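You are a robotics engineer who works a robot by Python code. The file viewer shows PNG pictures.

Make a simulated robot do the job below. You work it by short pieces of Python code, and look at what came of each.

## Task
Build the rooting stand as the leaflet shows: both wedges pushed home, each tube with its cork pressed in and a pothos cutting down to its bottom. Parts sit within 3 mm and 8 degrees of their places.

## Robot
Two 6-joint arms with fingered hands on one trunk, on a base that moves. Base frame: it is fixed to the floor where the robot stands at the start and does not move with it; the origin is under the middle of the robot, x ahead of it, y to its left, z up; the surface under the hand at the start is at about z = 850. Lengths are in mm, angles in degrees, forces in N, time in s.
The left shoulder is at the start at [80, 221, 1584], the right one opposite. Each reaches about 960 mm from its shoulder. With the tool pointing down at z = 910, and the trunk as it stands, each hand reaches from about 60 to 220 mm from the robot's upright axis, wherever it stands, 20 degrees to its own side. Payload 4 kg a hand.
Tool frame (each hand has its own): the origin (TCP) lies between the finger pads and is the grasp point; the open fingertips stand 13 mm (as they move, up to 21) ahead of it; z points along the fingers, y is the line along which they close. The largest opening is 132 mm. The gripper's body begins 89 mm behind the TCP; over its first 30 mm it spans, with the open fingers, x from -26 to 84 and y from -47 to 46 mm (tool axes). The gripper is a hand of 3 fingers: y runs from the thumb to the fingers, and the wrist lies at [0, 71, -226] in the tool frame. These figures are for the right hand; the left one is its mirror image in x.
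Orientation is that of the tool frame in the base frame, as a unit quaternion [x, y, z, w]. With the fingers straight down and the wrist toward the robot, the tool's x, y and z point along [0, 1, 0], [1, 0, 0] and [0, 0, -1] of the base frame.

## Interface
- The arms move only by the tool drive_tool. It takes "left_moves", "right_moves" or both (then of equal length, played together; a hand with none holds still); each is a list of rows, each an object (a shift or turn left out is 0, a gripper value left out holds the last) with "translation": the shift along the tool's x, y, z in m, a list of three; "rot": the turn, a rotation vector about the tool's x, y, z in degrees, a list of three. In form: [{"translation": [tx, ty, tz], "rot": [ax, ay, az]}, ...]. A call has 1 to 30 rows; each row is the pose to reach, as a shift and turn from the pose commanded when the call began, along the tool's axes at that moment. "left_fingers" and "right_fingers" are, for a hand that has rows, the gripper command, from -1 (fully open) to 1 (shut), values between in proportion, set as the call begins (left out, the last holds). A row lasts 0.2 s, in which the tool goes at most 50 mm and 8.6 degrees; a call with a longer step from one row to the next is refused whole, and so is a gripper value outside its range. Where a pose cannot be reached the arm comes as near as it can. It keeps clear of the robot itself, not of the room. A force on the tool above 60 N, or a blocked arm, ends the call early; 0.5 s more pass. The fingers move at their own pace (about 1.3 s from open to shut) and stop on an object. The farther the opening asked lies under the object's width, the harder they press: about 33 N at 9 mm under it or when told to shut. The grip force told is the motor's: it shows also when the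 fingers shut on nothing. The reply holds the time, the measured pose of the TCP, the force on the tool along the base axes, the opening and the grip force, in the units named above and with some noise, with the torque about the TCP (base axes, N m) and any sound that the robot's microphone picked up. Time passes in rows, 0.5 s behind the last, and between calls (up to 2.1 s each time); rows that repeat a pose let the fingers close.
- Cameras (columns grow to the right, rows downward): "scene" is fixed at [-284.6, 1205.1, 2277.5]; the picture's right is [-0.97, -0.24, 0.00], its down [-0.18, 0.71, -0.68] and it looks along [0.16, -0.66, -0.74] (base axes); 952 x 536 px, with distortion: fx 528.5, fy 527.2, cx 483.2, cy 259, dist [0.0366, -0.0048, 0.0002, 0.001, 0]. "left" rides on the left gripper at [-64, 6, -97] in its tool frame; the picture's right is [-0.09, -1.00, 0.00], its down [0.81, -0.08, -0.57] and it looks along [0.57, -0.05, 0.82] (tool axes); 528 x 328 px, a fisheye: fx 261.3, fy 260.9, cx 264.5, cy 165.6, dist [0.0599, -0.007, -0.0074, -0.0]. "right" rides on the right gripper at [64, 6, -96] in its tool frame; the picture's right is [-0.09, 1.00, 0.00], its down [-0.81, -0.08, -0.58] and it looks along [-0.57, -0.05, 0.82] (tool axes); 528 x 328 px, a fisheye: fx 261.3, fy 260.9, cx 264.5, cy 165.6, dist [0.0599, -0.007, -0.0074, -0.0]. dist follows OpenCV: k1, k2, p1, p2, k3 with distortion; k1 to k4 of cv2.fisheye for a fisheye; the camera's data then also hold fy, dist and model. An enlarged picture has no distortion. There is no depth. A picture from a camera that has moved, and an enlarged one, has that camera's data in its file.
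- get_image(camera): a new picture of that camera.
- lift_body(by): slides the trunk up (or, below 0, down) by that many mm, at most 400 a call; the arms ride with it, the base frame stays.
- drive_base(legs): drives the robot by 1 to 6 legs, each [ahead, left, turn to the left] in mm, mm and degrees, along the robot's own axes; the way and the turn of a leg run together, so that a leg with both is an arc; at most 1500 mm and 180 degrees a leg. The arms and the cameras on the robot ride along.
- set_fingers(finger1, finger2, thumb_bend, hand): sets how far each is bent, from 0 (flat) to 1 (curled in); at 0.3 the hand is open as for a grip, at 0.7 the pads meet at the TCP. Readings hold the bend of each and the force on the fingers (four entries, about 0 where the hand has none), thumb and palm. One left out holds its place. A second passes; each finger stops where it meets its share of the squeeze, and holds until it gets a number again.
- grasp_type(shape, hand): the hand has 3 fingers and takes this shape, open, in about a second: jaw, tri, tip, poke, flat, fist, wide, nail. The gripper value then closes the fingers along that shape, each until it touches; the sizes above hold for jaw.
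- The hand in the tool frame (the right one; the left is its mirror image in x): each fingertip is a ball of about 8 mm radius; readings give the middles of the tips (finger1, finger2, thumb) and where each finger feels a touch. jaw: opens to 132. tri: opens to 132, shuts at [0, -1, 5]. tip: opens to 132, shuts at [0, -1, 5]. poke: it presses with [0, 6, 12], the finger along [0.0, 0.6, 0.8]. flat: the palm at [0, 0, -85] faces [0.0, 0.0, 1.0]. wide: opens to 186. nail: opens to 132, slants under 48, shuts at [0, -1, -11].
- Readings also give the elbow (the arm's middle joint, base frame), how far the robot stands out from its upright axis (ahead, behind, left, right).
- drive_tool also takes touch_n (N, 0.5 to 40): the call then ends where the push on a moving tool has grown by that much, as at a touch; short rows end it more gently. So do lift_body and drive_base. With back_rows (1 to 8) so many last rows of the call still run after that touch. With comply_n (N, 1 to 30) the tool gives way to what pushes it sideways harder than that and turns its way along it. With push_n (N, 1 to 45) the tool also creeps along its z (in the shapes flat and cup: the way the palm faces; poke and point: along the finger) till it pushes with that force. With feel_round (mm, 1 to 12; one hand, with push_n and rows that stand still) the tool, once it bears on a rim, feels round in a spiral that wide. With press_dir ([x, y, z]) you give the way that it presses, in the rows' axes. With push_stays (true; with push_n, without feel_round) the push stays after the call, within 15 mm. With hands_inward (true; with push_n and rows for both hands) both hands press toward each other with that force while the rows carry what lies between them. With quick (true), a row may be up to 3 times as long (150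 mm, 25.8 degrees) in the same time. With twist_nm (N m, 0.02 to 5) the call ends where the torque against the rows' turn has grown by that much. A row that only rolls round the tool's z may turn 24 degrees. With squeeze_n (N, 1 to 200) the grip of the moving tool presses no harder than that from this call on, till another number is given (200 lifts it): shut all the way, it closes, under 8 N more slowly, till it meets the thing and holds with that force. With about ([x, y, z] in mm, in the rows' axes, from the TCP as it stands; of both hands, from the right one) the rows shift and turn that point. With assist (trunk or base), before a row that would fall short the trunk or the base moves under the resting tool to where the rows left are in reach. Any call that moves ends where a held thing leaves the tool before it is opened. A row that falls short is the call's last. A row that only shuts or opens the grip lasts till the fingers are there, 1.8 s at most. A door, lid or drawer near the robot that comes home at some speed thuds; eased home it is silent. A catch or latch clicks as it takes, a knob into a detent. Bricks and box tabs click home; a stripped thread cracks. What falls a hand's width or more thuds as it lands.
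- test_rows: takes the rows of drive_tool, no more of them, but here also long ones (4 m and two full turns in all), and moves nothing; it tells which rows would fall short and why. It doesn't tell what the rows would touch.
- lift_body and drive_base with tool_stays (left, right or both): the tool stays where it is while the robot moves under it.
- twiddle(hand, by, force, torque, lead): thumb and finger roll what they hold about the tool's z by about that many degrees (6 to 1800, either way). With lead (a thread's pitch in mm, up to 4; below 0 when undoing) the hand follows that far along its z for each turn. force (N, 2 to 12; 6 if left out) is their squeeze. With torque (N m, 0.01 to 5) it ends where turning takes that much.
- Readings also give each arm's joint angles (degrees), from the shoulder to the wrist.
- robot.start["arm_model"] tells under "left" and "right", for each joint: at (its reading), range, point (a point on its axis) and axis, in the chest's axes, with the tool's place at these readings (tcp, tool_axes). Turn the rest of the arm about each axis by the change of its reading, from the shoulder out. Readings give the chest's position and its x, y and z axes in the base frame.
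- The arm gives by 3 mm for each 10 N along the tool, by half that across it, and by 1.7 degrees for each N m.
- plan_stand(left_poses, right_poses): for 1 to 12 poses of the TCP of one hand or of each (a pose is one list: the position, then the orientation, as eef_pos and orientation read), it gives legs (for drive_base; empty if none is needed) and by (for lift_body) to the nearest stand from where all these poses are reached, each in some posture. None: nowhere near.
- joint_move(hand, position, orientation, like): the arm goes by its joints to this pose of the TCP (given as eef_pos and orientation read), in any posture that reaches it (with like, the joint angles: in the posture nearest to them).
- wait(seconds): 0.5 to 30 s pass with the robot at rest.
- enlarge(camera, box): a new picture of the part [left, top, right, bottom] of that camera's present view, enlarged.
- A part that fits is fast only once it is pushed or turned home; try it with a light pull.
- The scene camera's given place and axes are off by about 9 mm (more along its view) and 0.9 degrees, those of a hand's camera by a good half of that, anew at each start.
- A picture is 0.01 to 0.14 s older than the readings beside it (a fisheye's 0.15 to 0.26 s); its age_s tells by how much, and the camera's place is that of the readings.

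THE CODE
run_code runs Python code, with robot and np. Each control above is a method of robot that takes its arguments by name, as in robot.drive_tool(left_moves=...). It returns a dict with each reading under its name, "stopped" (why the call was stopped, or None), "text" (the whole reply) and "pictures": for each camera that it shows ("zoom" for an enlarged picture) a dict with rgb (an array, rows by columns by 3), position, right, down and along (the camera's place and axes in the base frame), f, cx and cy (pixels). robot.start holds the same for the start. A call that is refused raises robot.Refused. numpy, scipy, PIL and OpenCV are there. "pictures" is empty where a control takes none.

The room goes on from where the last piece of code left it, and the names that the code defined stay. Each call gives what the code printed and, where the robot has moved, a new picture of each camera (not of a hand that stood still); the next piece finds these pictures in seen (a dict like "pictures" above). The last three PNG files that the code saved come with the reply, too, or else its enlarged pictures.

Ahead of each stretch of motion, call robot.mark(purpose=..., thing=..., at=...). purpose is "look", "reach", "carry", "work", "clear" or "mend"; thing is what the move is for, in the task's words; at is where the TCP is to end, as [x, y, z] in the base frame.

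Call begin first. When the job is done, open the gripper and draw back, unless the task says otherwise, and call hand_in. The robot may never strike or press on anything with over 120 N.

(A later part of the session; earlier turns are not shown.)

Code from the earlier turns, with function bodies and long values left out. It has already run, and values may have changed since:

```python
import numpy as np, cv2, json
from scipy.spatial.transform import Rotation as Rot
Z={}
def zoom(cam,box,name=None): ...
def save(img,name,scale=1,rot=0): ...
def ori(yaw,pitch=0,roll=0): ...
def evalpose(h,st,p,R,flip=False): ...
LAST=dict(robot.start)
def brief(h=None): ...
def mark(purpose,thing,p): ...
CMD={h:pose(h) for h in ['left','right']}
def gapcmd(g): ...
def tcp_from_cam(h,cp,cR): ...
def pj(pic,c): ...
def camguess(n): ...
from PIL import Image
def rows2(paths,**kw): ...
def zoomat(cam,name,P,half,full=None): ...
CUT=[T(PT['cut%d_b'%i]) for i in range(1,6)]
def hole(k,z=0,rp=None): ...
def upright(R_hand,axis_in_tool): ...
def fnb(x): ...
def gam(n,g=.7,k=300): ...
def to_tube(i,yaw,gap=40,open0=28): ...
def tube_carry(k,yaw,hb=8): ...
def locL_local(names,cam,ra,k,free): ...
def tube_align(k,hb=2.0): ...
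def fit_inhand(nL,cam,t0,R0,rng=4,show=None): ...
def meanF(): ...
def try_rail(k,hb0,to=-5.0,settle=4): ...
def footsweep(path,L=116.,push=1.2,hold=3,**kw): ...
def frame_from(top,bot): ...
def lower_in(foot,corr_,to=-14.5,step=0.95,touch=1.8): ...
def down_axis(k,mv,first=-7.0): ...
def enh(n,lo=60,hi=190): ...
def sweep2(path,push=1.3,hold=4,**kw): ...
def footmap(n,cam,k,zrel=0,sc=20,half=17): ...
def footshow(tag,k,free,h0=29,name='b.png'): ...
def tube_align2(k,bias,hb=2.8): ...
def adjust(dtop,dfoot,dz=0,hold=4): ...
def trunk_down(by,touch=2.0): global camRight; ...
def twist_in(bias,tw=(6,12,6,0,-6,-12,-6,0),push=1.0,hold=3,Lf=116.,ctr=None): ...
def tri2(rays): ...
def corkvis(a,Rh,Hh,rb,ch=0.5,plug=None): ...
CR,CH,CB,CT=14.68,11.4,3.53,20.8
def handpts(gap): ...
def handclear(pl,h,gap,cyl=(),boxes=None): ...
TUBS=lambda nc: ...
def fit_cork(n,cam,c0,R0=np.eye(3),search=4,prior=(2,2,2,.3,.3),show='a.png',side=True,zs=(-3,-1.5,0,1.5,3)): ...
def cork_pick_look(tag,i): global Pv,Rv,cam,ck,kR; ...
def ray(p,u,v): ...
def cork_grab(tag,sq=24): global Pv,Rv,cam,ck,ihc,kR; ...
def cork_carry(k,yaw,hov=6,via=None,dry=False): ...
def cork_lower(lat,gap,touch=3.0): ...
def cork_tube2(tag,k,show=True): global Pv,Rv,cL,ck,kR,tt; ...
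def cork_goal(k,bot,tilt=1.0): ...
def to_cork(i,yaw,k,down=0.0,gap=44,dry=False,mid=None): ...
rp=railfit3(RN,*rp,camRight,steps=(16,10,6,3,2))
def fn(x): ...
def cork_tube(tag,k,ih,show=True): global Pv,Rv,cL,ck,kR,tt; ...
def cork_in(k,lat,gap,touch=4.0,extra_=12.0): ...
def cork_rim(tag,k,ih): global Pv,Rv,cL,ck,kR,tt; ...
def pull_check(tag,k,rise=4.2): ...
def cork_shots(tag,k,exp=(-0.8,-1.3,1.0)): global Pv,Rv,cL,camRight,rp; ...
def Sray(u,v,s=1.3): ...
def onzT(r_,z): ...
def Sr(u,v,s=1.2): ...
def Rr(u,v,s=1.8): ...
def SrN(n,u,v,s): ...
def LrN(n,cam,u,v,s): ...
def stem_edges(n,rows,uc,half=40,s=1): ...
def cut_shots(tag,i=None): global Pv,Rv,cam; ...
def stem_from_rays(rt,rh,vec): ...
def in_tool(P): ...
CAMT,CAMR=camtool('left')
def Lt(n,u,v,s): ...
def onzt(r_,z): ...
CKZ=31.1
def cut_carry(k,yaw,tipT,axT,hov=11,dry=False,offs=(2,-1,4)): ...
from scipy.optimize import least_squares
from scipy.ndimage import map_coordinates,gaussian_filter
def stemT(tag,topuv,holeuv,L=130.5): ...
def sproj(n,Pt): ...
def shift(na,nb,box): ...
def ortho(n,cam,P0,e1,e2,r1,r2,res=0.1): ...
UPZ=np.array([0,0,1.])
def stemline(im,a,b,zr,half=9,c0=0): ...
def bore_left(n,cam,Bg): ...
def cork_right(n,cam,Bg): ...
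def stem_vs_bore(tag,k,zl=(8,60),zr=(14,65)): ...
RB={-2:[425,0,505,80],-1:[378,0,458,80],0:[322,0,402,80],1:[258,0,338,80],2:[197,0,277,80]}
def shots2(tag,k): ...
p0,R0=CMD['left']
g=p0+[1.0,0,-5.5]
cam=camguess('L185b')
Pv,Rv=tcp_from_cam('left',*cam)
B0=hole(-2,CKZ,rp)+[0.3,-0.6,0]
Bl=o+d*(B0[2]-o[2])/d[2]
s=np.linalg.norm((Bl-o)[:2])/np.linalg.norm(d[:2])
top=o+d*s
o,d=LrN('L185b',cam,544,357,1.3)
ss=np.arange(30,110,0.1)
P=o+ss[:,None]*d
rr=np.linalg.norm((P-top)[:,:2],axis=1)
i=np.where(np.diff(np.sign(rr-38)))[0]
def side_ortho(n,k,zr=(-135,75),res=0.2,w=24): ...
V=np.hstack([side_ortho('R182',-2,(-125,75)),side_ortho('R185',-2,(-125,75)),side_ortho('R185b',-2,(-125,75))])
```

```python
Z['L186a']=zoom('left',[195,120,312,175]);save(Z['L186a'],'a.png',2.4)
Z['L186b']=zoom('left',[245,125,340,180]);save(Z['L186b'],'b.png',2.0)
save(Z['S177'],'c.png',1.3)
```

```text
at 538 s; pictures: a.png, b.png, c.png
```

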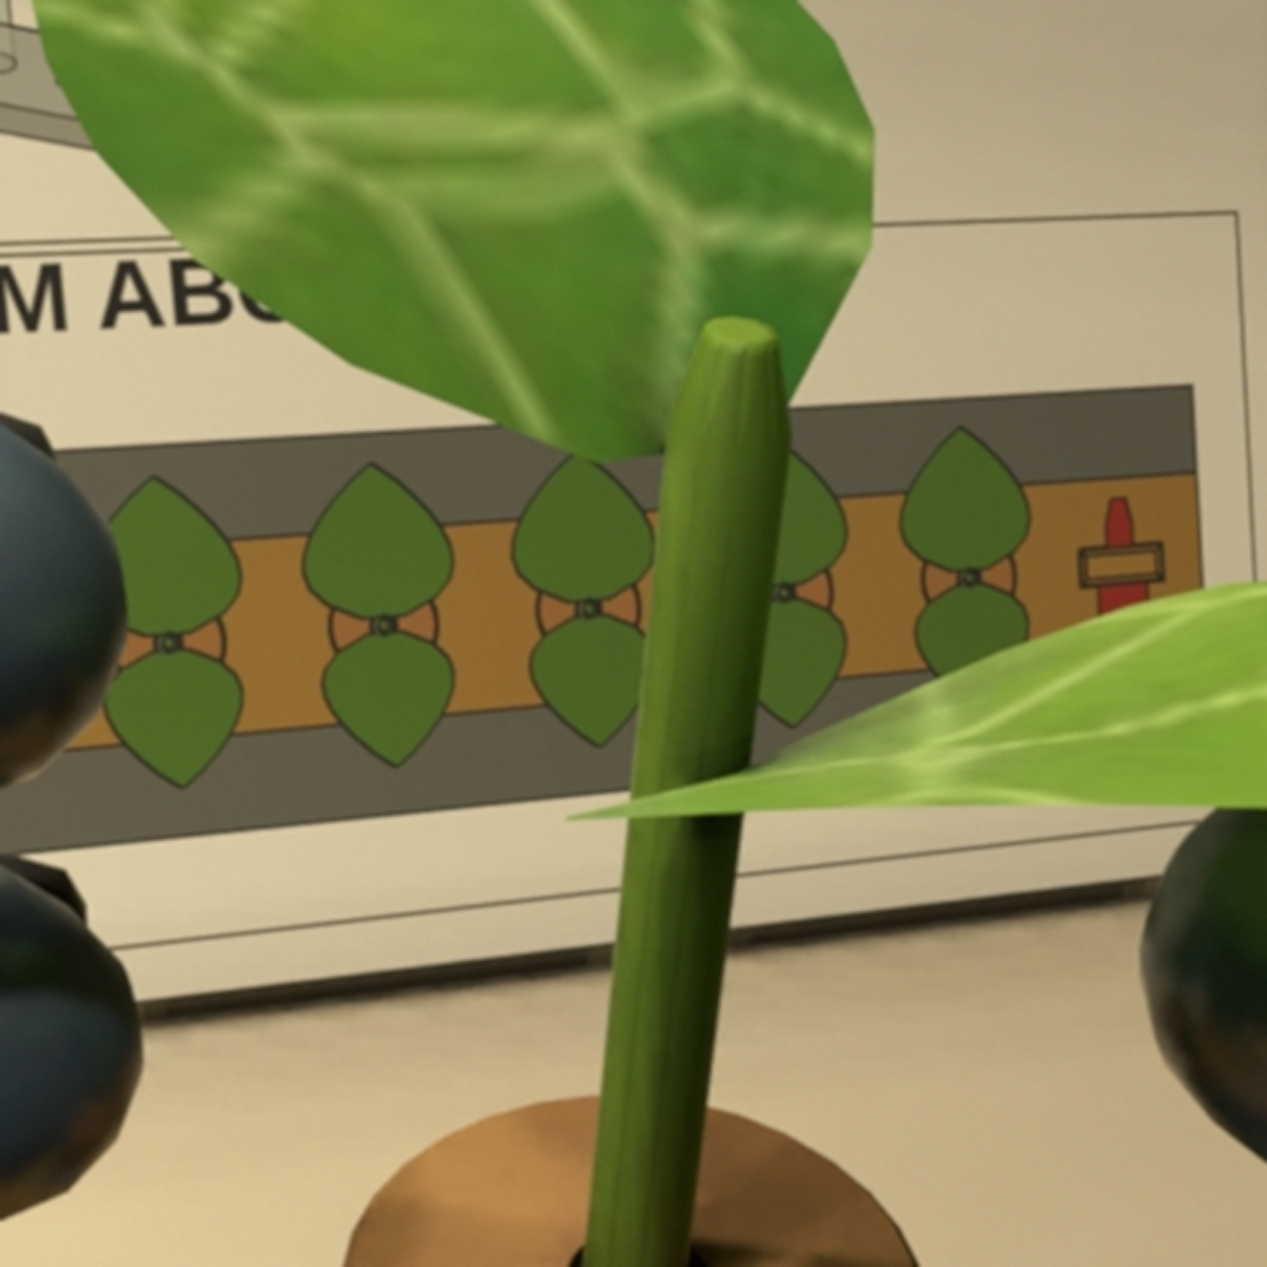

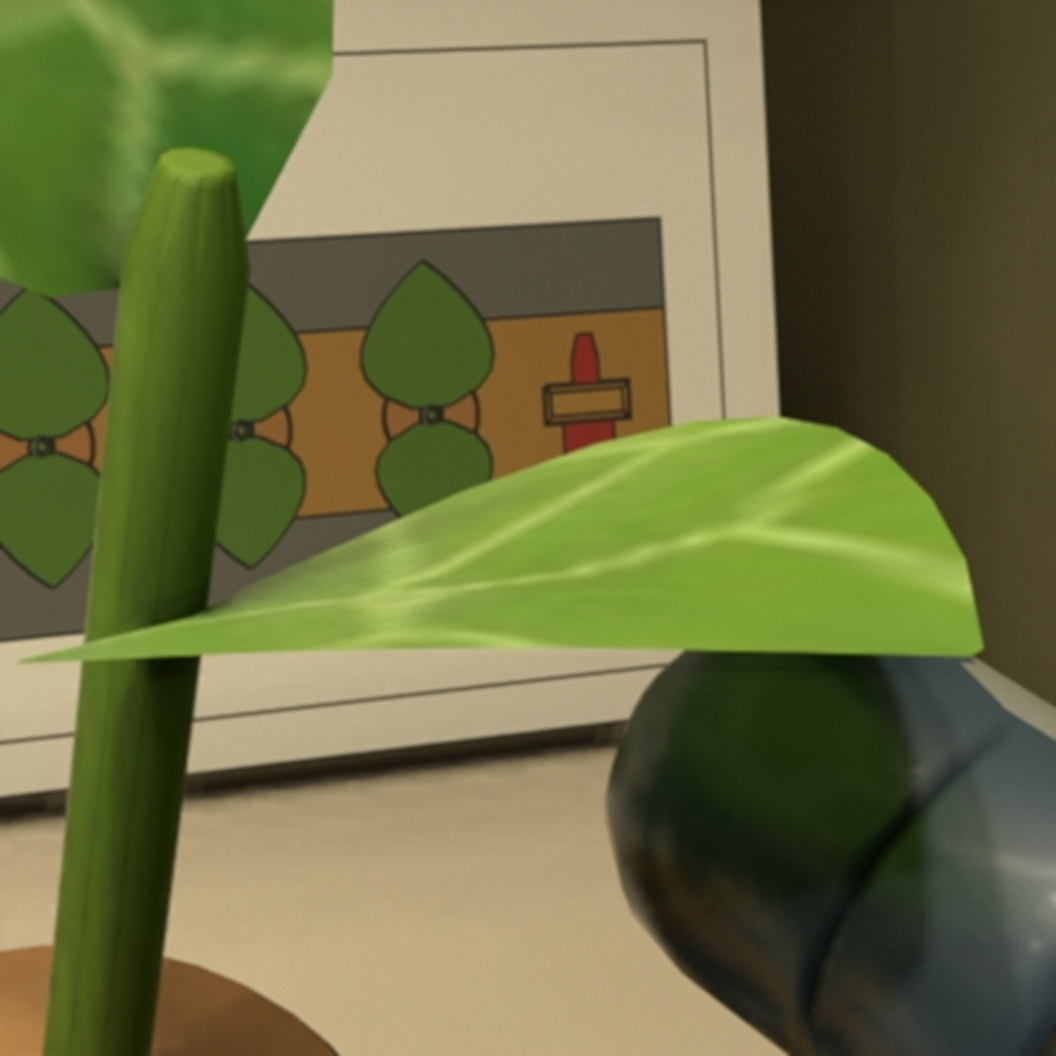

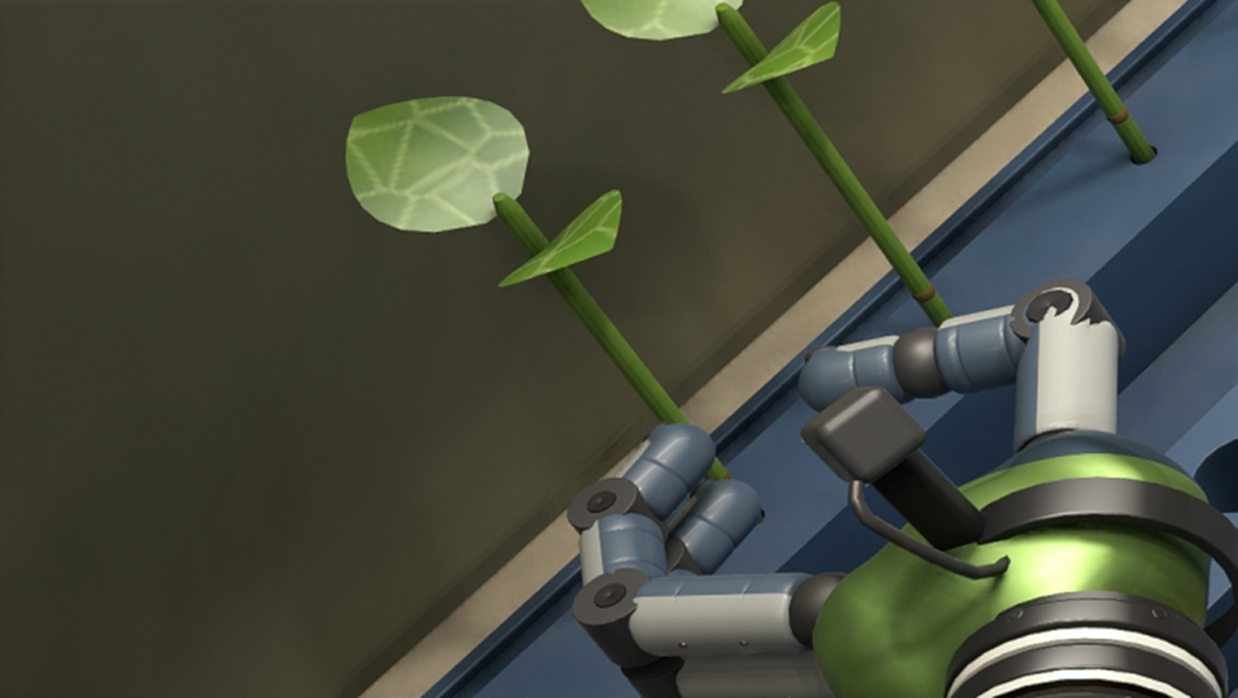

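```python
from scipy.interpolate import PchipInterpolator
_s=np.array([0,0.02,0.087,0.185,0.284,0.382,0.494,0.635,0.775,0.888,1.]);_w=np.array([0,4.5,9.5,14,16.4,17.3,16.5,13.7,9.5,5,0])/17.3;WL_=PchipInterpolator(_s,_w)
def leafpts(hb,al,be,L,W,psi,fill=False,s0=2.2):
    t=np.r_[np.linspace(0,0.2,21),np.linspace(0.22,1,40)];fr=np.linspace(-1,1,21) if fill else np.array([-1.,1])
    s=(s0+t*(L-s0))[:,None]+0*fr;w=(WL_(t)*W)[:,None]*fr;h=-hb+(s-s0)*np.tan(np.radians(al))+np.abs(w)*np.tan(np.radians(be))
    c,sn=np.cos(np.radians(psi)),np.sin(np.radians(psi))
    return np.stack([(s*c-w*sn).ravel(),(s*sn+w*c).ravel(),h.ravel()],1)   # (s toward the hand, y, height over stem top)
def leaf_in_tool(Pl,top,ax):
    e3=-ax;e1=np.array([0,0,-1.]);e1-=e3*(e1@e3);e1/=np.linalg.norm(e1);e2=np.array([0,1.,0]);e2-=e3*(e2@e3)+e1*(e2@e1);e2/=np.linalg.norm(e2)
    return top+Pl@np.array([e1,e2,e3])
OBS=[('L177a',np.array([-39.67,-3.3,73.43]),np.array([130.6,.3,-1.3]),(413,464),(182,453),(546,464),0),('L178a',np.array([-43.36,0.06,-10.39]),np.array([130.6,.4,-1.3]),(432,581),(133,491),(591,508),0),('L180a',np.array([-43.67,-1.64,-10.61]),np.array([130.6,1.6,-1.25]),(493,570),(167,491),(620,500),1)]
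def resl(p):
    out=[]
    for n,top,ax,tip,le,ri,j in OBS:
        P=leaf_in_tool(leafpts(*p[:5],p[5+j]),top,ax/np.linalg.norm(ax));uv=(pj(Z[n],(P-CAMT)@CAMR)+.5)*1.3-.5
        out+=list(uv[-1]-tip)+list((uv[uv[:,0].argmin()]-le)*[1,.5])+list((uv[uv[:,0].argmax()]-ri)*[1,.5])
    return np.array(out)
f=least_squares(resl,[22,27,10,38,17.3,-7,-10],diff_step=1e-2);print(f.x.round(2),f.fun.round(1));LEAF=f.x[:5]
# base height straight from the pictures: where the leaf's underside meets the stem's front
for n,top,uv in(('L177a',73.43-2.4,(331,529)),):print(onzt(Lt(n,*uv,1.3),top),'top x -39.67')
# big leaf
OB2=[('L177a',np.array([-39.67,-3.3,73.43]),np.array([130.6,.3,-1.3]),(146,210),(521,254),124,379),('L178a',np.array([-43.36,0.06,-10.39]),np.array([130.6,.4,-1.3]),(107,183),(546,222),68,376)]
def resb(p):
    out=[]
    for n,top,ax,le,ri,ty,by in OB2:
        P=leaf_in_tool(leafpts(p[0],p[1],p[2],44,19.8,180+p[3]),top,ax/np.linalg.norm(ax));uv=(pj(Z[n],(P-CAMT)@CAMR)+.5)*1.3-.5
        out+=list((uv[uv[:,0].argmin()]-le)*[1,.3])+list((uv[uv[:,0].argmax()]-ri)*[1,.3])+[uv[:,1].min()-ty,uv[:,1].max()-by]
    return np.array(out)
f2=least_squares(resb,[5,27,10,-7],diff_step=1e-2);print(f2.x.round(2),f2.fun.round(1));BIG=np.r_[f2.x[:3],44,19.8]
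```

```text
[ 20.95  26.11  17.34  36.44  17.28  -8.12 -11.26] [ 1.3  0.6  1.4 -1.7  1.4  0.  -3.  -6.6  2.7  0.1  1.7  0.1 -2.3  5.4  2.4  1.9  4.8  3.1]
[-20.27  -3.08  71.03] top x -39.67
[ 5.67 24.45 12.57 -6.95] [ 0.3 -0.  -3.6 -0.9 -0.5  0.3  8.  -2.5 -4.7 -1.5  0.5 -0.3]
at 538 s; pictures: none, as the robot has not moved
```

```python
def capd(P,a,b):
    a,b=np.array(a,float),np.array(b,float);t=np.clip((P-a)@(b-a)/((b-a)@(b-a)),0,1);return np.linalg.norm(P-a-t[:,None]*(b-a),axis=1)
def clr(dep,psi,op=0,ds=0,hb=20.3):
    S=leafpts(hb,LEAF[1],15,37,17.3,psi,True);Bg=leafpts(BIG[0],BIG[1],14,44,19.8,psi+180,True);out=[]
    for P in(S,Bg):
        P=P+[ds,0,dep]
        out.append([min((capd(P,(0,10.4+op,h),(1,37+op,h))-8).min(),(capd(P,(1,37+op,h),(24,58+op,h))-9).min()) for h in(12,-12)]+[min((capd(P,(0.5,-10.4-op,0),(16,-33-op,0))-8).min(),(capd(P,(16,-33-op,0),(34,-52-op,0))-9).min())])
    return np.array(out)
nm=np.array(['su','sl','st','bu','bl','bt'])
print('psi  '+' '.join('%7d'%d for d in range(14,31,2)))
for psi in list(range(-60,95,5)):
    print('%4d '%psi+' '.join('%4.1f%s '%(clr(d,psi).min(),nm[clr(d,psi).argmin()]) for d in range(14,31,2)))
```

```text
psi       14      16      18      20      22      24      26      28      30
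 -60 -7.6st  -7.5st  -5.9st  -4.1st  -2.4st  -0.6st   1.1st   2.9st   3.9su 
 -55 -7.4st  -7.6st  -5.9st  -4.1st  -2.4st  -0.6st   1.1st   2.9st   3.5su 
 -50 -7.8st  -7.4st  -5.9st  -4.2st  -2.4st  -0.7st   1.1st   2.8st   3.1su 
 -45 -7.7st  -7.5st  -6.0st  -4.3st  -2.5st  -0.8st   1.0st   2.7st   2.7su 
 -40 -7.5bu  -7.7st  -6.1st  -4.4st  -2.6st  -0.9st   0.8st   2.5su   2.2su 
 -35 -7.7bu  -7.8st  -6.3st  -4.5st  -2.8st  -1.1st   0.7st   1.9su   1.7su 
 -30 -7.8bu  -7.8st  -6.5st  -4.7st  -3.0st  -1.2st   0.7st   1.3su   1.1su 
 -25 -7.8st  -7.8st  -6.6st  -4.8st  -3.0st  -1.2st   0.7st   0.7su   0.5su 
 -20 -7.7st  -7.5st  -6.3st  -4.7st  -2.9st  -1.1st   0.6su   0.0su  -0.2su 
 -15 -7.5st  -6.7st  -5.7st  -4.4st  -2.7st  -1.0st  -0.1su  -0.7su  -0.8su 
 -10 -6.2st  -5.7st  -5.0st  -3.9st  -2.4st  -0.8st  -0.8su  -1.4su  -1.5su 
  -5 -4.9st  -4.7st  -4.2st  -3.3st  -2.0st  -0.5su  -1.5su  -2.2su  -2.3su 
   0 -3.6st  -3.6st  -3.4st  -2.7st  -1.6st  -1.2su  -2.3su  -2.9su  -3.0su 
   5 -2.4bu  -2.6st  -2.6st  -2.1st  -1.1st  -1.9su  -3.1su  -3.8su  -3.8su 
  10 -1.6bu  -1.8st  -1.9st  -1.4st  -1.4su  -2.7su  -3.8su  -4.6su  -4.5su 
  15 -0.9bu  -1.1st  -1.2st  -1.0su  -2.4su  -3.6su  -4.7su  -5.5su  -5.3su 
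  20 -0.2bu  -0.3st  -0.7su  -2.1su  -3.4su  -4.7su  -5.6su  -6.3su  -6.0su 
  25  0.5bu  -0.2su  -1.8su  -3.3su  -4.6su  -5.8su  -6.8su  -7.3su  -6.5su 
  30  0.3su  -1.3su  -2.9su  -4.5su  -5.9su  -7.1su  -7.9su  -7.7su  -6.6su 
  35 -0.6su  -2.4su  -4.1su  -5.7su  -7.2su  -7.5su  -7.6su  -7.9su  -6.4su 
  40 -1.5su  -3.3su  -5.1su  -6.9su  -7.5su  -7.5su  -7.6su  -7.8su  -6.2su 
  45 -2.4su  -4.2su  -6.0su  -7.7su  -7.4su  -7.5su  -7.5su  -7.7su  -6.1su 
  50 -3.1su  -5.0su  -6.9su  -7.8su  -7.4su  -7.4su  -7.4su  -7.7su  -6.0su 
  55 -3.8su  -5.7su  -7.6su  -7.7su  -7.6su  -7.3su  -7.6su  -7.5su  -5.9su 
  60 -4.4su  -6.3su  -7.7su  -7.6su  -7.7su  -7.6su  -7.8su  -7.3su  -5.8su 
  65 -5.0su  -6.9su  -7.7su  -7.6su  -7.9su  -8.0su  -7.4su  -7.6su  -5.9su 
  70 -5.5su  -7.3su  -7.6su  -7.6su  -7.9su  -7.6su  -7.5su  -7.4su  -5.9su 
  75 -5.8su  -7.5su  -7.7su  -7.7su  -7.8su  -7.2su  -7.9su  -7.5su  -5.9su 
  80 -6.2su  -7.9su  -7.7su  -7.9su  -7.7su  -7.4su  -7.4su  -7.6su  -6.1su 
  85 -7.1su  -7.9su  -7.7su  -7.5su  -8.0su  -7.6su  -7.4su  -7.3su  -6.2su 
  90 -7.5su  -8.0su  -7.9su  -7.4su  -7.5su  -7.7su  -7.8su  -7.9su  -6.4su
at 538 s; pictures: none, as the robot has not moved
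```

```python
def leafR(az,el=26,flip=False):
    a,e=np.radians(az),np.radians(el);z=np.array([np.cos(a)*np.cos(e),np.sin(a)*np.cos(e),-np.sin(e)]);y=np.array([-np.cos(a)*np.sin(e),-np.sin(a)*np.sin(e),-np.cos(e)])
    if flip:y=-y
    return np.stack([np.cross(y,z),y,z],1)
for flip in(False,True):
  print('flip',flip)
  for nm_,P,az in[('k-2 35',hole(-2,66,rp),35),('k-2 20',hole(-2,66,rp),20),('k-2 0',hole(-2,66,rp),0),('k-1',hole(-1,66,rp),0),('k-1 hi',hole(-1,205,rp),0),('k1',hole(1,66,rp),0),('k1 hi',hole(1,205,rp),0),('k2 hi',hole(2,205,rp),0),('via',np.array([700,340,1100.]),0),('C2',CUT[2]+[0,0,118],2),('C0',CUT[0]+[0,0,118],2)]:
    R=leafR(az,26,flip);print(nm_,evalpose('left',(137,218,0,1281),P-R[:,2]*10,R))
print([(j['range']) for j in robot.start['arm_model']['left']['joints']] if 'joints' in robot.start['arm_model']['left'] else robot.start['arm_model']['left'])
```

```text
flip False
k-2 35 far 760
k-2 20 m -15 D 702 q[ -78   78  -14  -99 -103  -66] el[ 288   72 1240] wr[ 349 -213 1056]
k-2 0 m  29 D 623 q[ -78   34   73 -100  -75 -104] el[263 201 993] wr[ 335 -130 1056]
k-1 m  30 D 572 q[ -77   26   87  -98  -73 -110] el[257 248 960] wr[ 334  -73 1056]
k-1 hi m  30 D 533 q[ -77   35   97  -92  -71 -130] el[269 199 996] wr[ 334  -74 1195]
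k1 m  33 D 474 q[ -73   10  110  -94  -69 -117] el[242 341 919] wr[ 332   39 1057]
k1 hi m  27 D 426 q[ -73   22  120  -85  -69 -141] el[264 268 949] wr[ 332   38 1196]
k2 hi m  17 D 374 q[ -71   16  130  -82  -68 -145] el[259 304 933] wr[ 332   95 1196]
via m   2 D 294 q[ -22   -5  144  -35  -40 -157] el[217 436 905] wr[ 449  340 1140]
C2 m  40 D 494 q[ 22  13 106  56 -23 131] el[322 482 924] wr[ 618  601 1054]
C0 m  -4 D 472 q[  3   9 110   4 -16 177] el[308 444 917] wr[ 624  460 1054]
flip True
k-2 35 m  11 D 713 q[ -72   68   29  -23 -104  103] el[ 323   94 1177] wr[ 429 -233 1183]
k-2 20 m   4 D 667 q[ -73   54   57  -25 -110   83] el[ 309  126 1094] wr[ 407 -191 1183]
k-2 0 m   3 D 605 q[ -72   44   78  -24 -112   61] el[ 300  166 1036] wr[ 397 -130 1183]
k-1 m  -2 D 553 q[ -70   36   92  -25 -117   56] el[ 297  201 1001] wr[ 396  -73 1183]
k-1 hi m -15 D 546 q[ -70   50   94  -30 -131   48] el[ 317  146 1069] wr[ 396  -74 1322]
k1 m  -9 D 450 q[ -65   23  115  -27 -125   47] el[289 271 953] wr[ 394   39 1184]
k1 hi m -26 D 442 q[ -65   41  117  -36 -141   34] el[ 326  190 1022] wr[ 394   38 1323]
k2 hi m -30 D 391 q[ -62   37  127  -39 -145   26] el[ 332  212 1005] wr[ 394   95 1323]
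via m -24 D 316 q[ -18   23  140  -11 -140    8] el[382 383 951] wr[ 511  340 1267]
C2 m   5 D 507 q[  19   30  103    7 -110  -13] el[420 511 976] wr[ 680  603 1181]
C0 m   4 D 486 q[   3   27  107    0 -111   -1] el[417 449 966] wr[ 686  463 1181]
{'at': [0.0, 36.55, 0.0, 62.05, 0.0, -109.78, 0.0], 'range': [[-107.0, 107.0], [-66.0, 124.0], [0.0, 0.0], [2.0, 147.0], [-164.0, 164.0], [-115.0, 115.0], [-172.0, 172.0]], 'point': [[73.3, 220.3, 104.1], [73.7, 220.4, 0.5], [141.1, 220.4, -89.6], [328.6, 220.4, -277.2], [442.6, 220.4, -297.9], [672.4, 220.4, -262.2], [659.1, 220.5, -330.9]], 'axis': [[-0.0039, -0.0003, 1.0], [0.0, -1.0, -0.0003], [0.0, 0.0, 0.0], [0.0, -1.0, -0.0003], [-0.9882, 0.0, -0.1533], [0.0, -1.0, -0.0004], [0.1902, -0.0003, 0.9817]], 'slides': [False, False, False, False, False, False, False], 'tcp': [720.1, 220.5, -493.8], 'tool_axes': [[0.0, 1.0, 0.0003], [0.8743, -0.0002, 0.4854], [0.4854, 0.0003, -0.8743]]}
at 538 s; pictures: none, as the robot has not moved
```

```python
for zc in (1400,1480,1560):
  print('zc',zc,'right:',evalpose('right',(137,218,0,zc),*CMD['right']))
  for nm_,P,az,el in[('k-2 35',hole(-2,66,rp),35,24),('k-2 0',hole(-2,66,rp),0,26),('k-1 hi',hole(-1,205,rp),0,26),('k1',hole(1,66,rp),0,26),('k1 hi',hole(1,205,rp),0,26),('via',np.array([720,340,1100.]),0,26),('C2',CUT[2]+[0,0,118],2,29),('C0',CUT[0]+[0,0,118],2,29)]:
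    R=leafR(az,el,True);print('  ',nm_,evalpose('left',(137,218,0,zc),P-R[:,2]*10,R))
print(LAST['right_joint angles'],CMD['right'][0])
```

```text
zc 1400 right: m  25 D 633 q[  1 -27  69 138 -83 -83] el[  76    0 1048] wr[279  -5 770]
   k-2 35 far 742
   k-2 0 m  17 D 635 q[-72  37  68 -23 -97  67] el[ 292  193 1126] wr[ 397 -130 1183]
   k-1 hi m  -4 D 550 q[ -70   38   93  -26 -119   55] el[ 300  194 1128] wr[ 396  -74 1322]
   k1 m   6 D 490 q[ -65   13  107  -23 -108   56] el[ 264  325 1045] wr[ 394   39 1184]
   k1 hi m -12 D 446 q[ -65   26  116  -28 -128   46] el[ 294  260 1079] wr[ 394   39 1323]
   via m   0 D 360 q[ -17    7  132   -8 -116   12] el[ 290  414 1033] wr[ 531  340 1267]
   C2 m  18 D 548 q[ 19  23  93   6 -96 -15] el[ 384  498 1071] wr[ 689  603 1190]
   C0 m  17 D 528 q[  3  20  98   0 -97  -1] el[ 376  447 1062] wr[ 695  463 1190]
zc 1480 right: m  16 D 713 q[  1  -9  29 138 -99 -97] el[ 194   -3 1104] wr[279  -5 770]
   k-2 35 far 770
   k-2 0 m  29 D 667 q[-72  37  57 -23 -86  72] el[ 290  197 1202] wr[ 397 -129 1183]
   k-1 hi m   4 D 567 q[ -70   32   89  -24 -110   60] el[ 290  222 1182] wr[ 396  -74 1322]
   k1 m  18 D 530 q[-65  10  98 -22 -96  61] el[ 254  346 1118] wr[ 394   39 1184]
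   k1 hi m  -1 D 467 q[ -65   18  111  -24 -117   52] el[ 275  301 1135] wr[ 394   39 1323]
   via m  13 D 397 q[ -17   -1  125   -7 -101   14] el[ 241  430 1105] wr[ 531  340 1267]
   C2 m  30 D 583 q[ 19  20  84   6 -84 -17] el[ 367  492 1142] wr[ 689  603 1190]
   C0 m  30 D 564 q[  3  17  89   0 -85  -1] el[ 356  446 1133] wr[ 695  463 1190]
zc 1560 right: far 792
   k-2 35 far 805
   k-2 0 m  33 D 706 q[-72  41  35 -24 -70  79] el[ 296  178 1302] wr[ 397 -129 1183]
   k-1 hi m  15 D 594 q[ -70   28   81  -23 -100   65] el[ 283  242 1247] wr[ 396  -74 1322]
   k1 m  30 D 578 q[-66   9  85 -22 -84  66] el[ 252  352 1196] wr[ 394   39 1184]
   k1 hi m   9 D 500 q[ -65   12  104  -22 -105   57] el[ 261  332 1202] wr[ 394   39 1323]
   via m  27 D 445 q[-17  -6 116  -7 -87  16] el[ 212  438 1184] wr[ 531  340 1267]
   C2 m  43 D 627 q[ 19  20  71   6 -71 -18] el[ 365  491 1221] wr[ 689  603 1190]
   C0 m  43 D 609 q[  3  16  77   0 -72  -1] el[ 352  446 1211] wr[ 695  463 1190]
[1.8, -39.4, 0.0, 100.5, 135.0, -69.6, -69.5] [478.  66. 890.]
at 538 s; pictures: none, as the robot has not moved
```

```python
Z['S187']=zoom('scene',[305,22,335,52]);save(Z['S187'],'a.png',1.0)
cr=camguess('R184');sc=robot.get_image(camera='scene')['pictures']['scene'];Z['Sfull']=sc
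print(tri2([LrN('R184',cr,355,143,1.7),SrN('Sfull',325,36,1.0)]),tri2([LrN('R184',cr,355,172,1.7),SrN('Sfull',324,42,1.0)]))
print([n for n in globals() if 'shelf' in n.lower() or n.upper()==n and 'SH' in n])
def cutpts(top,ax,az,fill=False):
    """leaf outlines in the table frame; ax: unit vector up the stem; az: azimuth of the big leaf"""
    e1=-np.array([np.cos(np.radians(az)),np.sin(np.radians(az)),0]);e1-=ax*(e1@ax);e1/=np.linalg.norm(e1);e2=np.cross(e1,ax);M=np.array([e1,e2,ax])
    return top+leafpts(*LEAF,0,fill)@M,top+leafpts(*BIG,180,fill)@M,M
def drawcut(n,cam,top,ax,az,s=1.3,g=1.0):
    im=cv2.resize((255*(Z[n]['rgb']/255)**g).astype(np.uint8),None,fx=s,fy=s,interpolation=cv2.INTER_CUBIC);S,Bg,M=cutpts(top,ax,az)
    for P,c in((S,(255,0,0)),(Bg,(255,0,255)),(top-ax*np.arange(0,172,3.)[:,None],(0,255,255))):
        uv=(pj(Z[n],(P-cam[0])@cam[1]) if cam is not None else sproj(n,P))
        for u,v in (uv+.5)*s-.5: cv2.circle(im,(int(round(u)),int(round(v))),1,c,-1)
    return im
cam=camguess('L185b');ax0=np.array([np.sin(np.radians(3.6)),0,np.cos(np.radians(3.6))])
def res(p):
    top=p[:3];S,Bg,M=cutpts(top,ax0,p[3]);f=lambda n,P,s:(pj(Z[n],(np.atleast_2d(P)-cam[0])@cam[1])+.5)*s-.5
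    us=f('L186b',S,2.0);ub=f('L185b',Bg,1.3)
    return np.r_[f('L186b',top,2.0)[0]-(197,163),us[-1]-(983,651),us[us[:,0].argmin()]-(20,660),us[:,1].min()-417,2*(ub[:,0].min()-108),2*(ub[:,1].min()-53),2*(ub[:,0].max()-357)]
f=least_squares(res,[589,-129,1032,35],diff_step=None,x_scale=[1,1,1,2]);print(f.x.round(1),f.fun.round(1))
Image.fromarray(np.hstack([drawcut('L185b',cam,f.x[:3],ax0,f.x[3]),drawcut('L186b',cam,f.x[:3],ax0,f.x[3])])).save('b.png');TOPm2=f.x.copy()
```

```text
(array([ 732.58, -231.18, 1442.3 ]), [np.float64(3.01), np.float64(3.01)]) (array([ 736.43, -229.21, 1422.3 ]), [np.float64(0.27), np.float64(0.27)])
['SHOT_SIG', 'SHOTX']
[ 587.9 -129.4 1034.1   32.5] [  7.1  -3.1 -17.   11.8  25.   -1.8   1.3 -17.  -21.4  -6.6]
at 538 s; pictures: a.png, b.png
```

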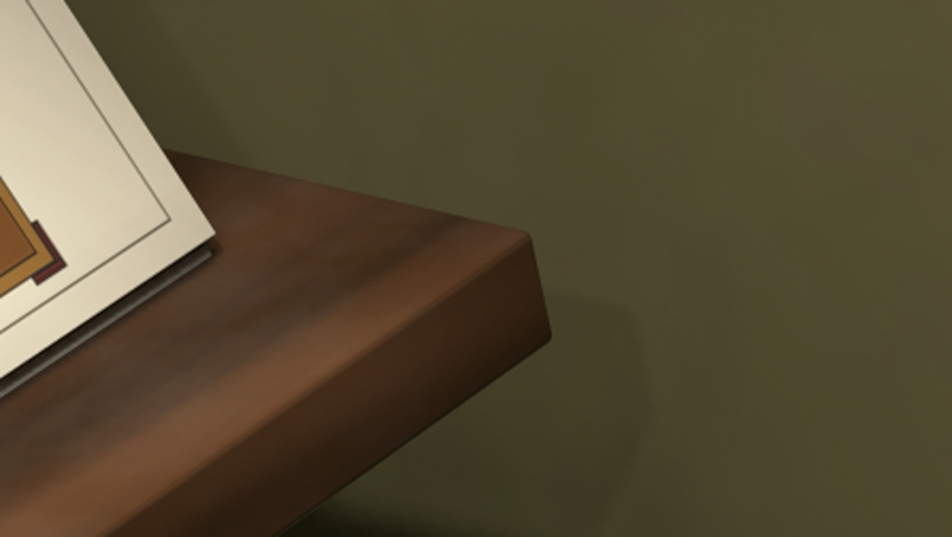

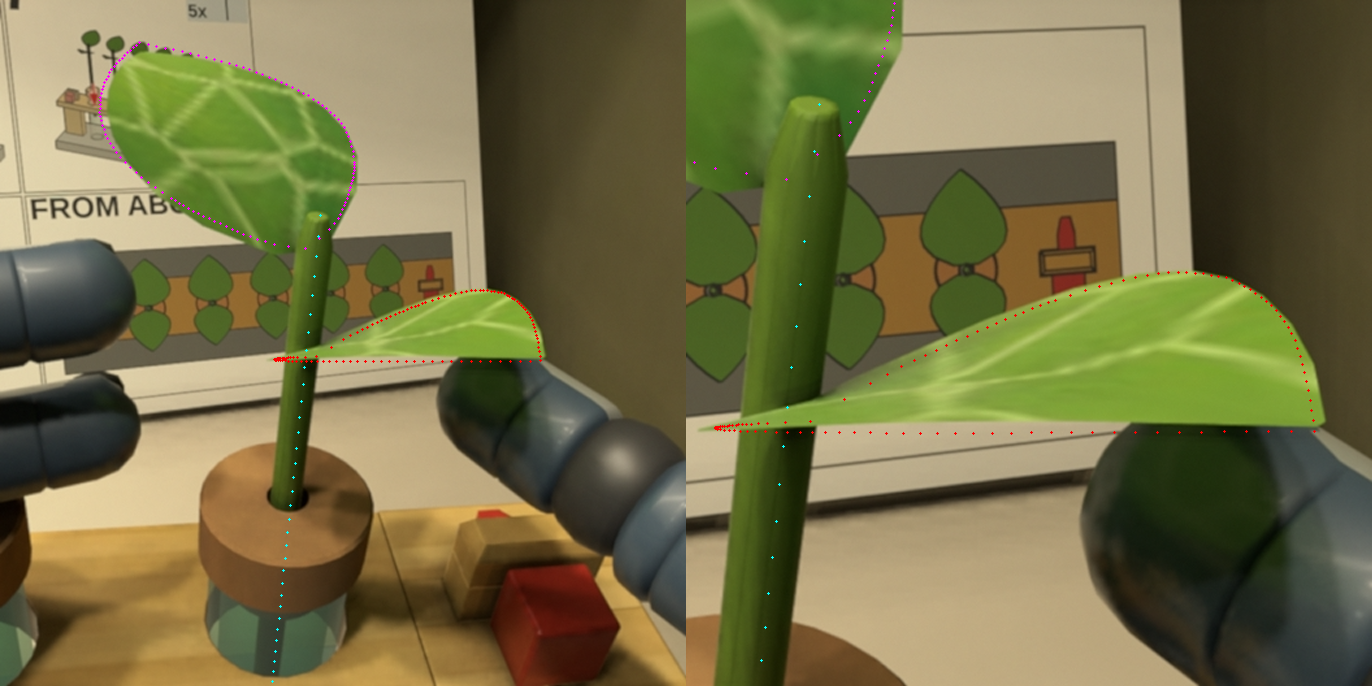

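```python
def cork_left(n,cam,Bg,show=None):
    """cork top centre from the top face's outline and the silhouette sides (left camera)"""
    Bc=Bg.copy();im0=Z[n]['rgb'].astype(float);F=gaussian_filter(im0,(1,1,0))
    for it,half in enumerate((30,10,5,4)):
        d=Bc-cam[0];az=np.arctan2(d[1],d[0]);th=az+np.radians(np.r_[np.arange(-88,-25,4),np.arange(28,89,4)])   # far rim of the top face
        def model(Bc):
            rim=Bc+np.stack([(CR-0.35)*np.cos(th),(CR-0.35)*np.sin(th),-0.25+0*th],1);dd=Bc-cam[0];D=np.hypot(dd[0],dd[1]);a0=np.arctan2(dd[1],dd[0]);be=np.arccos(-CR/D)
            zs=np.arange(-2,-9,-0.7);side=np.array([Bc+[CR*np.cos(a0+sg*be),CR*np.sin(a0+sg*be),z] for sg in(-1,1) for z in zs])
            return pj(Z[n],(np.vstack([rim,side])-cam[0])@cam[1])
        uv=model(Bc);c=pj(Z[n],(Bc[None]-cam[0])@cam[1])[0];nr=np.zeros_like(uv);m=len(th)
        t=np.gradient(uv,axis=0)
        for a_,b_ in((0,16),(16,m),(m,m+10),(m+10,m+20)): t[a_:b_]=np.gradient(uv[a_:b_],axis=0)
        nr=np.stack([t[:,1],-t[:,0]],1);nr/=np.linalg.norm(nr,axis=1)[:,None];nr*=np.sign(((uv-c)*nr).sum(1))[:,None]
        ss=np.arange(-half,half+.01,.25);pts=uv[:,None]+ss[None,:,None]*nr[:,None]
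        col=np.stack([map_coordinates(F[...,i],[pts[...,1],pts[...,0]],order=1,mode='nearest') for i in range(3)],-1)
        q=(col[...,0]-col[...,1])/(col.sum(-1)+30);g=-np.gradient(q,axis=1);j=g.argmax(1);obs=uv+ss[j][:,None]*nr;w=g.max(1)>0.25*np.median(g.max(1))
        f=least_squares(lambda b:(((model(b)-obs)*nr).sum(1))[w],Bc,loss='cauchy',f_scale=1.0);Bc=f.x
    if show:
        V=cv2.resize(Z[n]['rgb'],None,fx=1.5,fy=1.5,interpolation=cv2.INTER_CUBIC)
        for (u,v),(u2,v2) in zip((model(Bc)+.5)*1.5-.5,(obs+.5)*1.5-.5): cv2.circle(V,(int(round(u)),int(round(v))),1,(255,0,0),-1);cv2.circle(V,(int(round(u2)),int(round(v2))),1,(0,0,255),-1)
        u,v=(pj(Z[n],(Bc[None]-cam[0])@cam[1])[0]+.5)*1.5-.5;cv2.drawMarker(V,(int(u),int(v)),(0,255,255));Image.fromarray(V).save(show)
    return Bc,np.median(np.abs(f.fun))
camc=camguess('L185c');Pv,Rv=tcp_from_cam('left',*camc)
o,d=LrN('L185c',camc,336,238,1.3);Bg=o+d*(983.5-o[2])/d[2];Bc,e=cork_left('L185c',camc,Bg,'a.png');print(Bc,e,'tool',in_tool(Bc),'Pv',Pv,'B0',B0)
# stem line from both cameras, relative to the cork
def stem_planes(nl,nr,k,Bl,zl,zr,cxr=None):
    B0=hole(k,CKZ,rp)+[0.3,-0.6,0];cl=camguess(nl);cr=camguess(nr);d=Bl-cl[0];d[2]=0;d/=np.linalg.norm(d);el=np.array([d[1],-d[0],0])
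    iml,a,b=ortho(nl,cl,Bl,el,UPZ,(-24,24),(-125,60));c1,o1,s1=stemline(iml,a,b,zl,12)
    return iml,a,b,c1,o1,el
iml,a,b,c1,o1,el=stem_planes('L185b','R185',-2,Bc,(2,45),None);print(c1,np.degrees(c1[0]),len(o1),o1[:,0].min(),o1[:,0].max(),el)
Z['L187']=zoom('left',[200,215,300,328]);im2,a,b=ortho('L187',camguess('L187'),Bc,el,UPZ,(-24,24),(-125,60))
V=np.where(im2.max(2,keepdims=True)>0,im2,iml)[::-1].astype(np.uint8).copy();V=(255*(V/255)**0.6).astype(np.uint8)
f=lambda x,z:(int(round((x+24)*10)),int(round((60-z)*10)));cv2.line(V,f(np.polyval(c1,60),60),f(np.polyval(c1,-125),-125),(255,0,0),1);cv2.line(V,f(0,60),f(0,-125),(0,0,255),1)
Image.fromarray(cv2.resize(V,None,fx=.6,fy=.6,interpolation=cv2.INTER_AREA)).save('b.png')
```

```text
[ 587.18 -129.39  982.78] 0.2870187790696289 tool [27.19 -2.34 -5.95] Pv [ 593.23 -127.74 1010.  ] B0 [ 585.65 -130.04  981.58]
[-0.   -0.46] -0.19220006253783228 48 3.4999999999926956 26.99999999999136 [-0.22 -0.98  0.  ]
at 538 s; pictures: a.png, b.png
```

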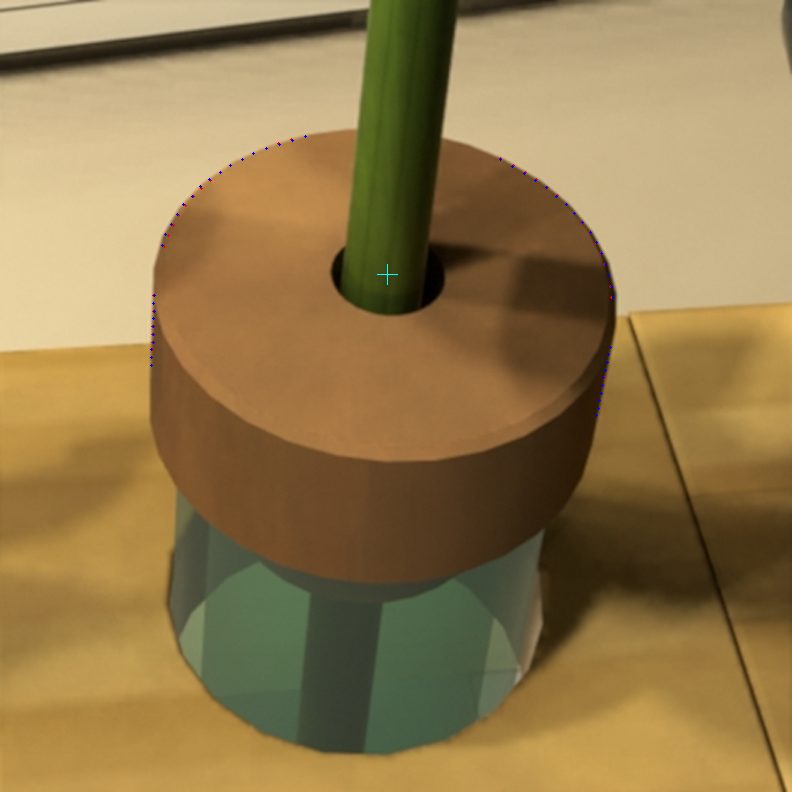

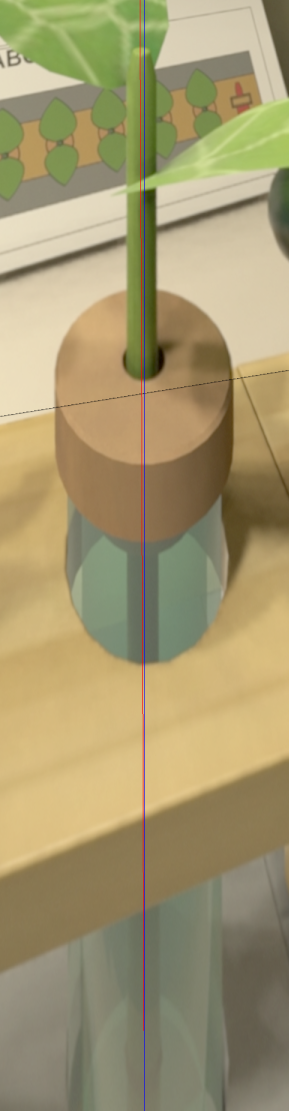

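```python
CR0=CR
def ball_target(Pg,ax,yaw,obl=2.5,yz=(-0.9,-11.0)):
    """tool pose with the stem point Pg between the pads; ax points up the stem; wrist raised by obl"""
    R=upright(ori(yaw,90),np.array([-1.,0,0]));a=np.cross([0,0,1.],ax);R=Rot.from_rotvec(a).as_matrix()@R if np.linalg.norm(a)>1e-9 else R
    R=R@Rot.from_euler('y',obl,degrees=True).as_matrix()
    return Pg-R@np.array([0,yz[0],yz[1]]),R
Bt=np.array([26.3,-2.3,-7.0]);Bw=Pv+Rv@Bt
vd=np.array([np.cos(np.radians(12.7)),-np.sin(np.radians(12.7)),0]);axs=UPZ+vd*np.tan(np.radians(3.0))+el*np.tan(np.radians(-0.1));axs/=np.linalg.norm(axs)
S0=Bw+vd*1.0+el*(-0.45);topw=S0+axs*49.5;Pg=topw-axs*25.8
pt,Rt=ball_target(Pg,axs,80.5);print(pt,pt-Pv,Rt[:,2].round(3),Rt[:,0].round(3),Rv[:,2].round(3),Rv[:,0].round(3),np.degrees(Rot.from_matrix(Rv.T@Rt).as_rotvec()))
print('top in tool',in_tool(topw),'ray',onzt(Lt('L186b',197,163,2.0),in_tool(topw)[2]))
p0,R0=CMD['left'];g=p0+(pt-Pv);Rg=Rt@Rv.T@R0
pe,Re=ball_target(Bw+UPZ*25.7,UPZ,45.5);print(evalpose('left',(137,218,0,1281),g,Rg));print(evalpose('left',(137,218,0,1281),pe,Re))
```

```text
[ 599.38 -130.1  1006.27] [ 6.15 -2.36 -3.72] [ 0.98 -0.16 -0.1 ] [-0.09  0.02 -0.99] [ 0.99 -0.17  0.01] [ 0.01 -0.01 -1.  ] [-0.11  6.03  0.69]
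top in tool [-23.1   -2.5   -2.92] ray [-23.13  -2.59  -2.92]
m  37 D 555 q[-70  19  91 -41 -32 131] el[267 288 941] wr[ 382  -25 1028]
m  47 D 522 q[-54  13  99  55 -38  43] el[282 341 924] wr[ 475   72 1019]
at 538 s; pictures: none, as the robot has not moved
```

```python
mark('mend','pothos cutting that turned as it slid down',g)
Rm_=Rot.from_rotvec(Rot.from_matrix(Rg@R0.T).as_rotvec()*0.6).as_matrix()@R0
r=rows2({'left':[(p0+(g-p0)*[0.6,0.6,0.4],Rm_)]+[(g,Rg)]*5},left_fingers=gapcmd(30));brief('left');print(LAST['left_fingertips'],LAST['left_finger forces'],LAST['left_mean force'])
def regrip_shots(tag,k):
    global cam,Pv,Rv
    Z['L%sa'%tag]=zoom('left',[225,100,345,220]);Z['L%sc'%tag]=zoom('left',[210,165,295,260]);cam=camguess('L%sc'%tag);Pv,Rv=tcp_from_cam('left',*cam)
    b=RB[k];Z['R'+tag]=zoom('right',[b[0]-5,0,b[2]+10,170])
regrip_shots('188',-2)
Bc,e=cork_left('L188c',cam,Bc,'b.png');print(Bc,e,'tool',in_tool(Bc),'Pv',Pv,pt);save(Z['L188a'],'a.png',1.3);save(gam('R188',.7,330),'c.png',1.7)
```

```text
left t539.9 p [ 598.42 -129.06 1007.4 ] y [0.16 0.99 0.  ] z [ 0.98 -0.16 -0.09] F [-0.35  0.23 -1.1 ] gap 30.9 gf 0.1 q [-69.7  19.5  91.6 -40.4 -32.1 130.8]
[[-11.7, 23.2, -11.6], [11.9, 23.6, -11.2], [0.6, -24.1, -12.1]] [0.1, 0.0, 0.0, 0.0, 0.0, 0.0] [0.1, -0.19, -0.03]
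[ 587.77 -128.14  981.91] 0.26376862470034224 tool [24.92 -1.45 -9.97] Pv [ 600.08 -128.73 1005.8 ] [ 599.38 -130.1  1006.27]
at 540 s; pictures: scene, left, b.png, a.png, c.png
```

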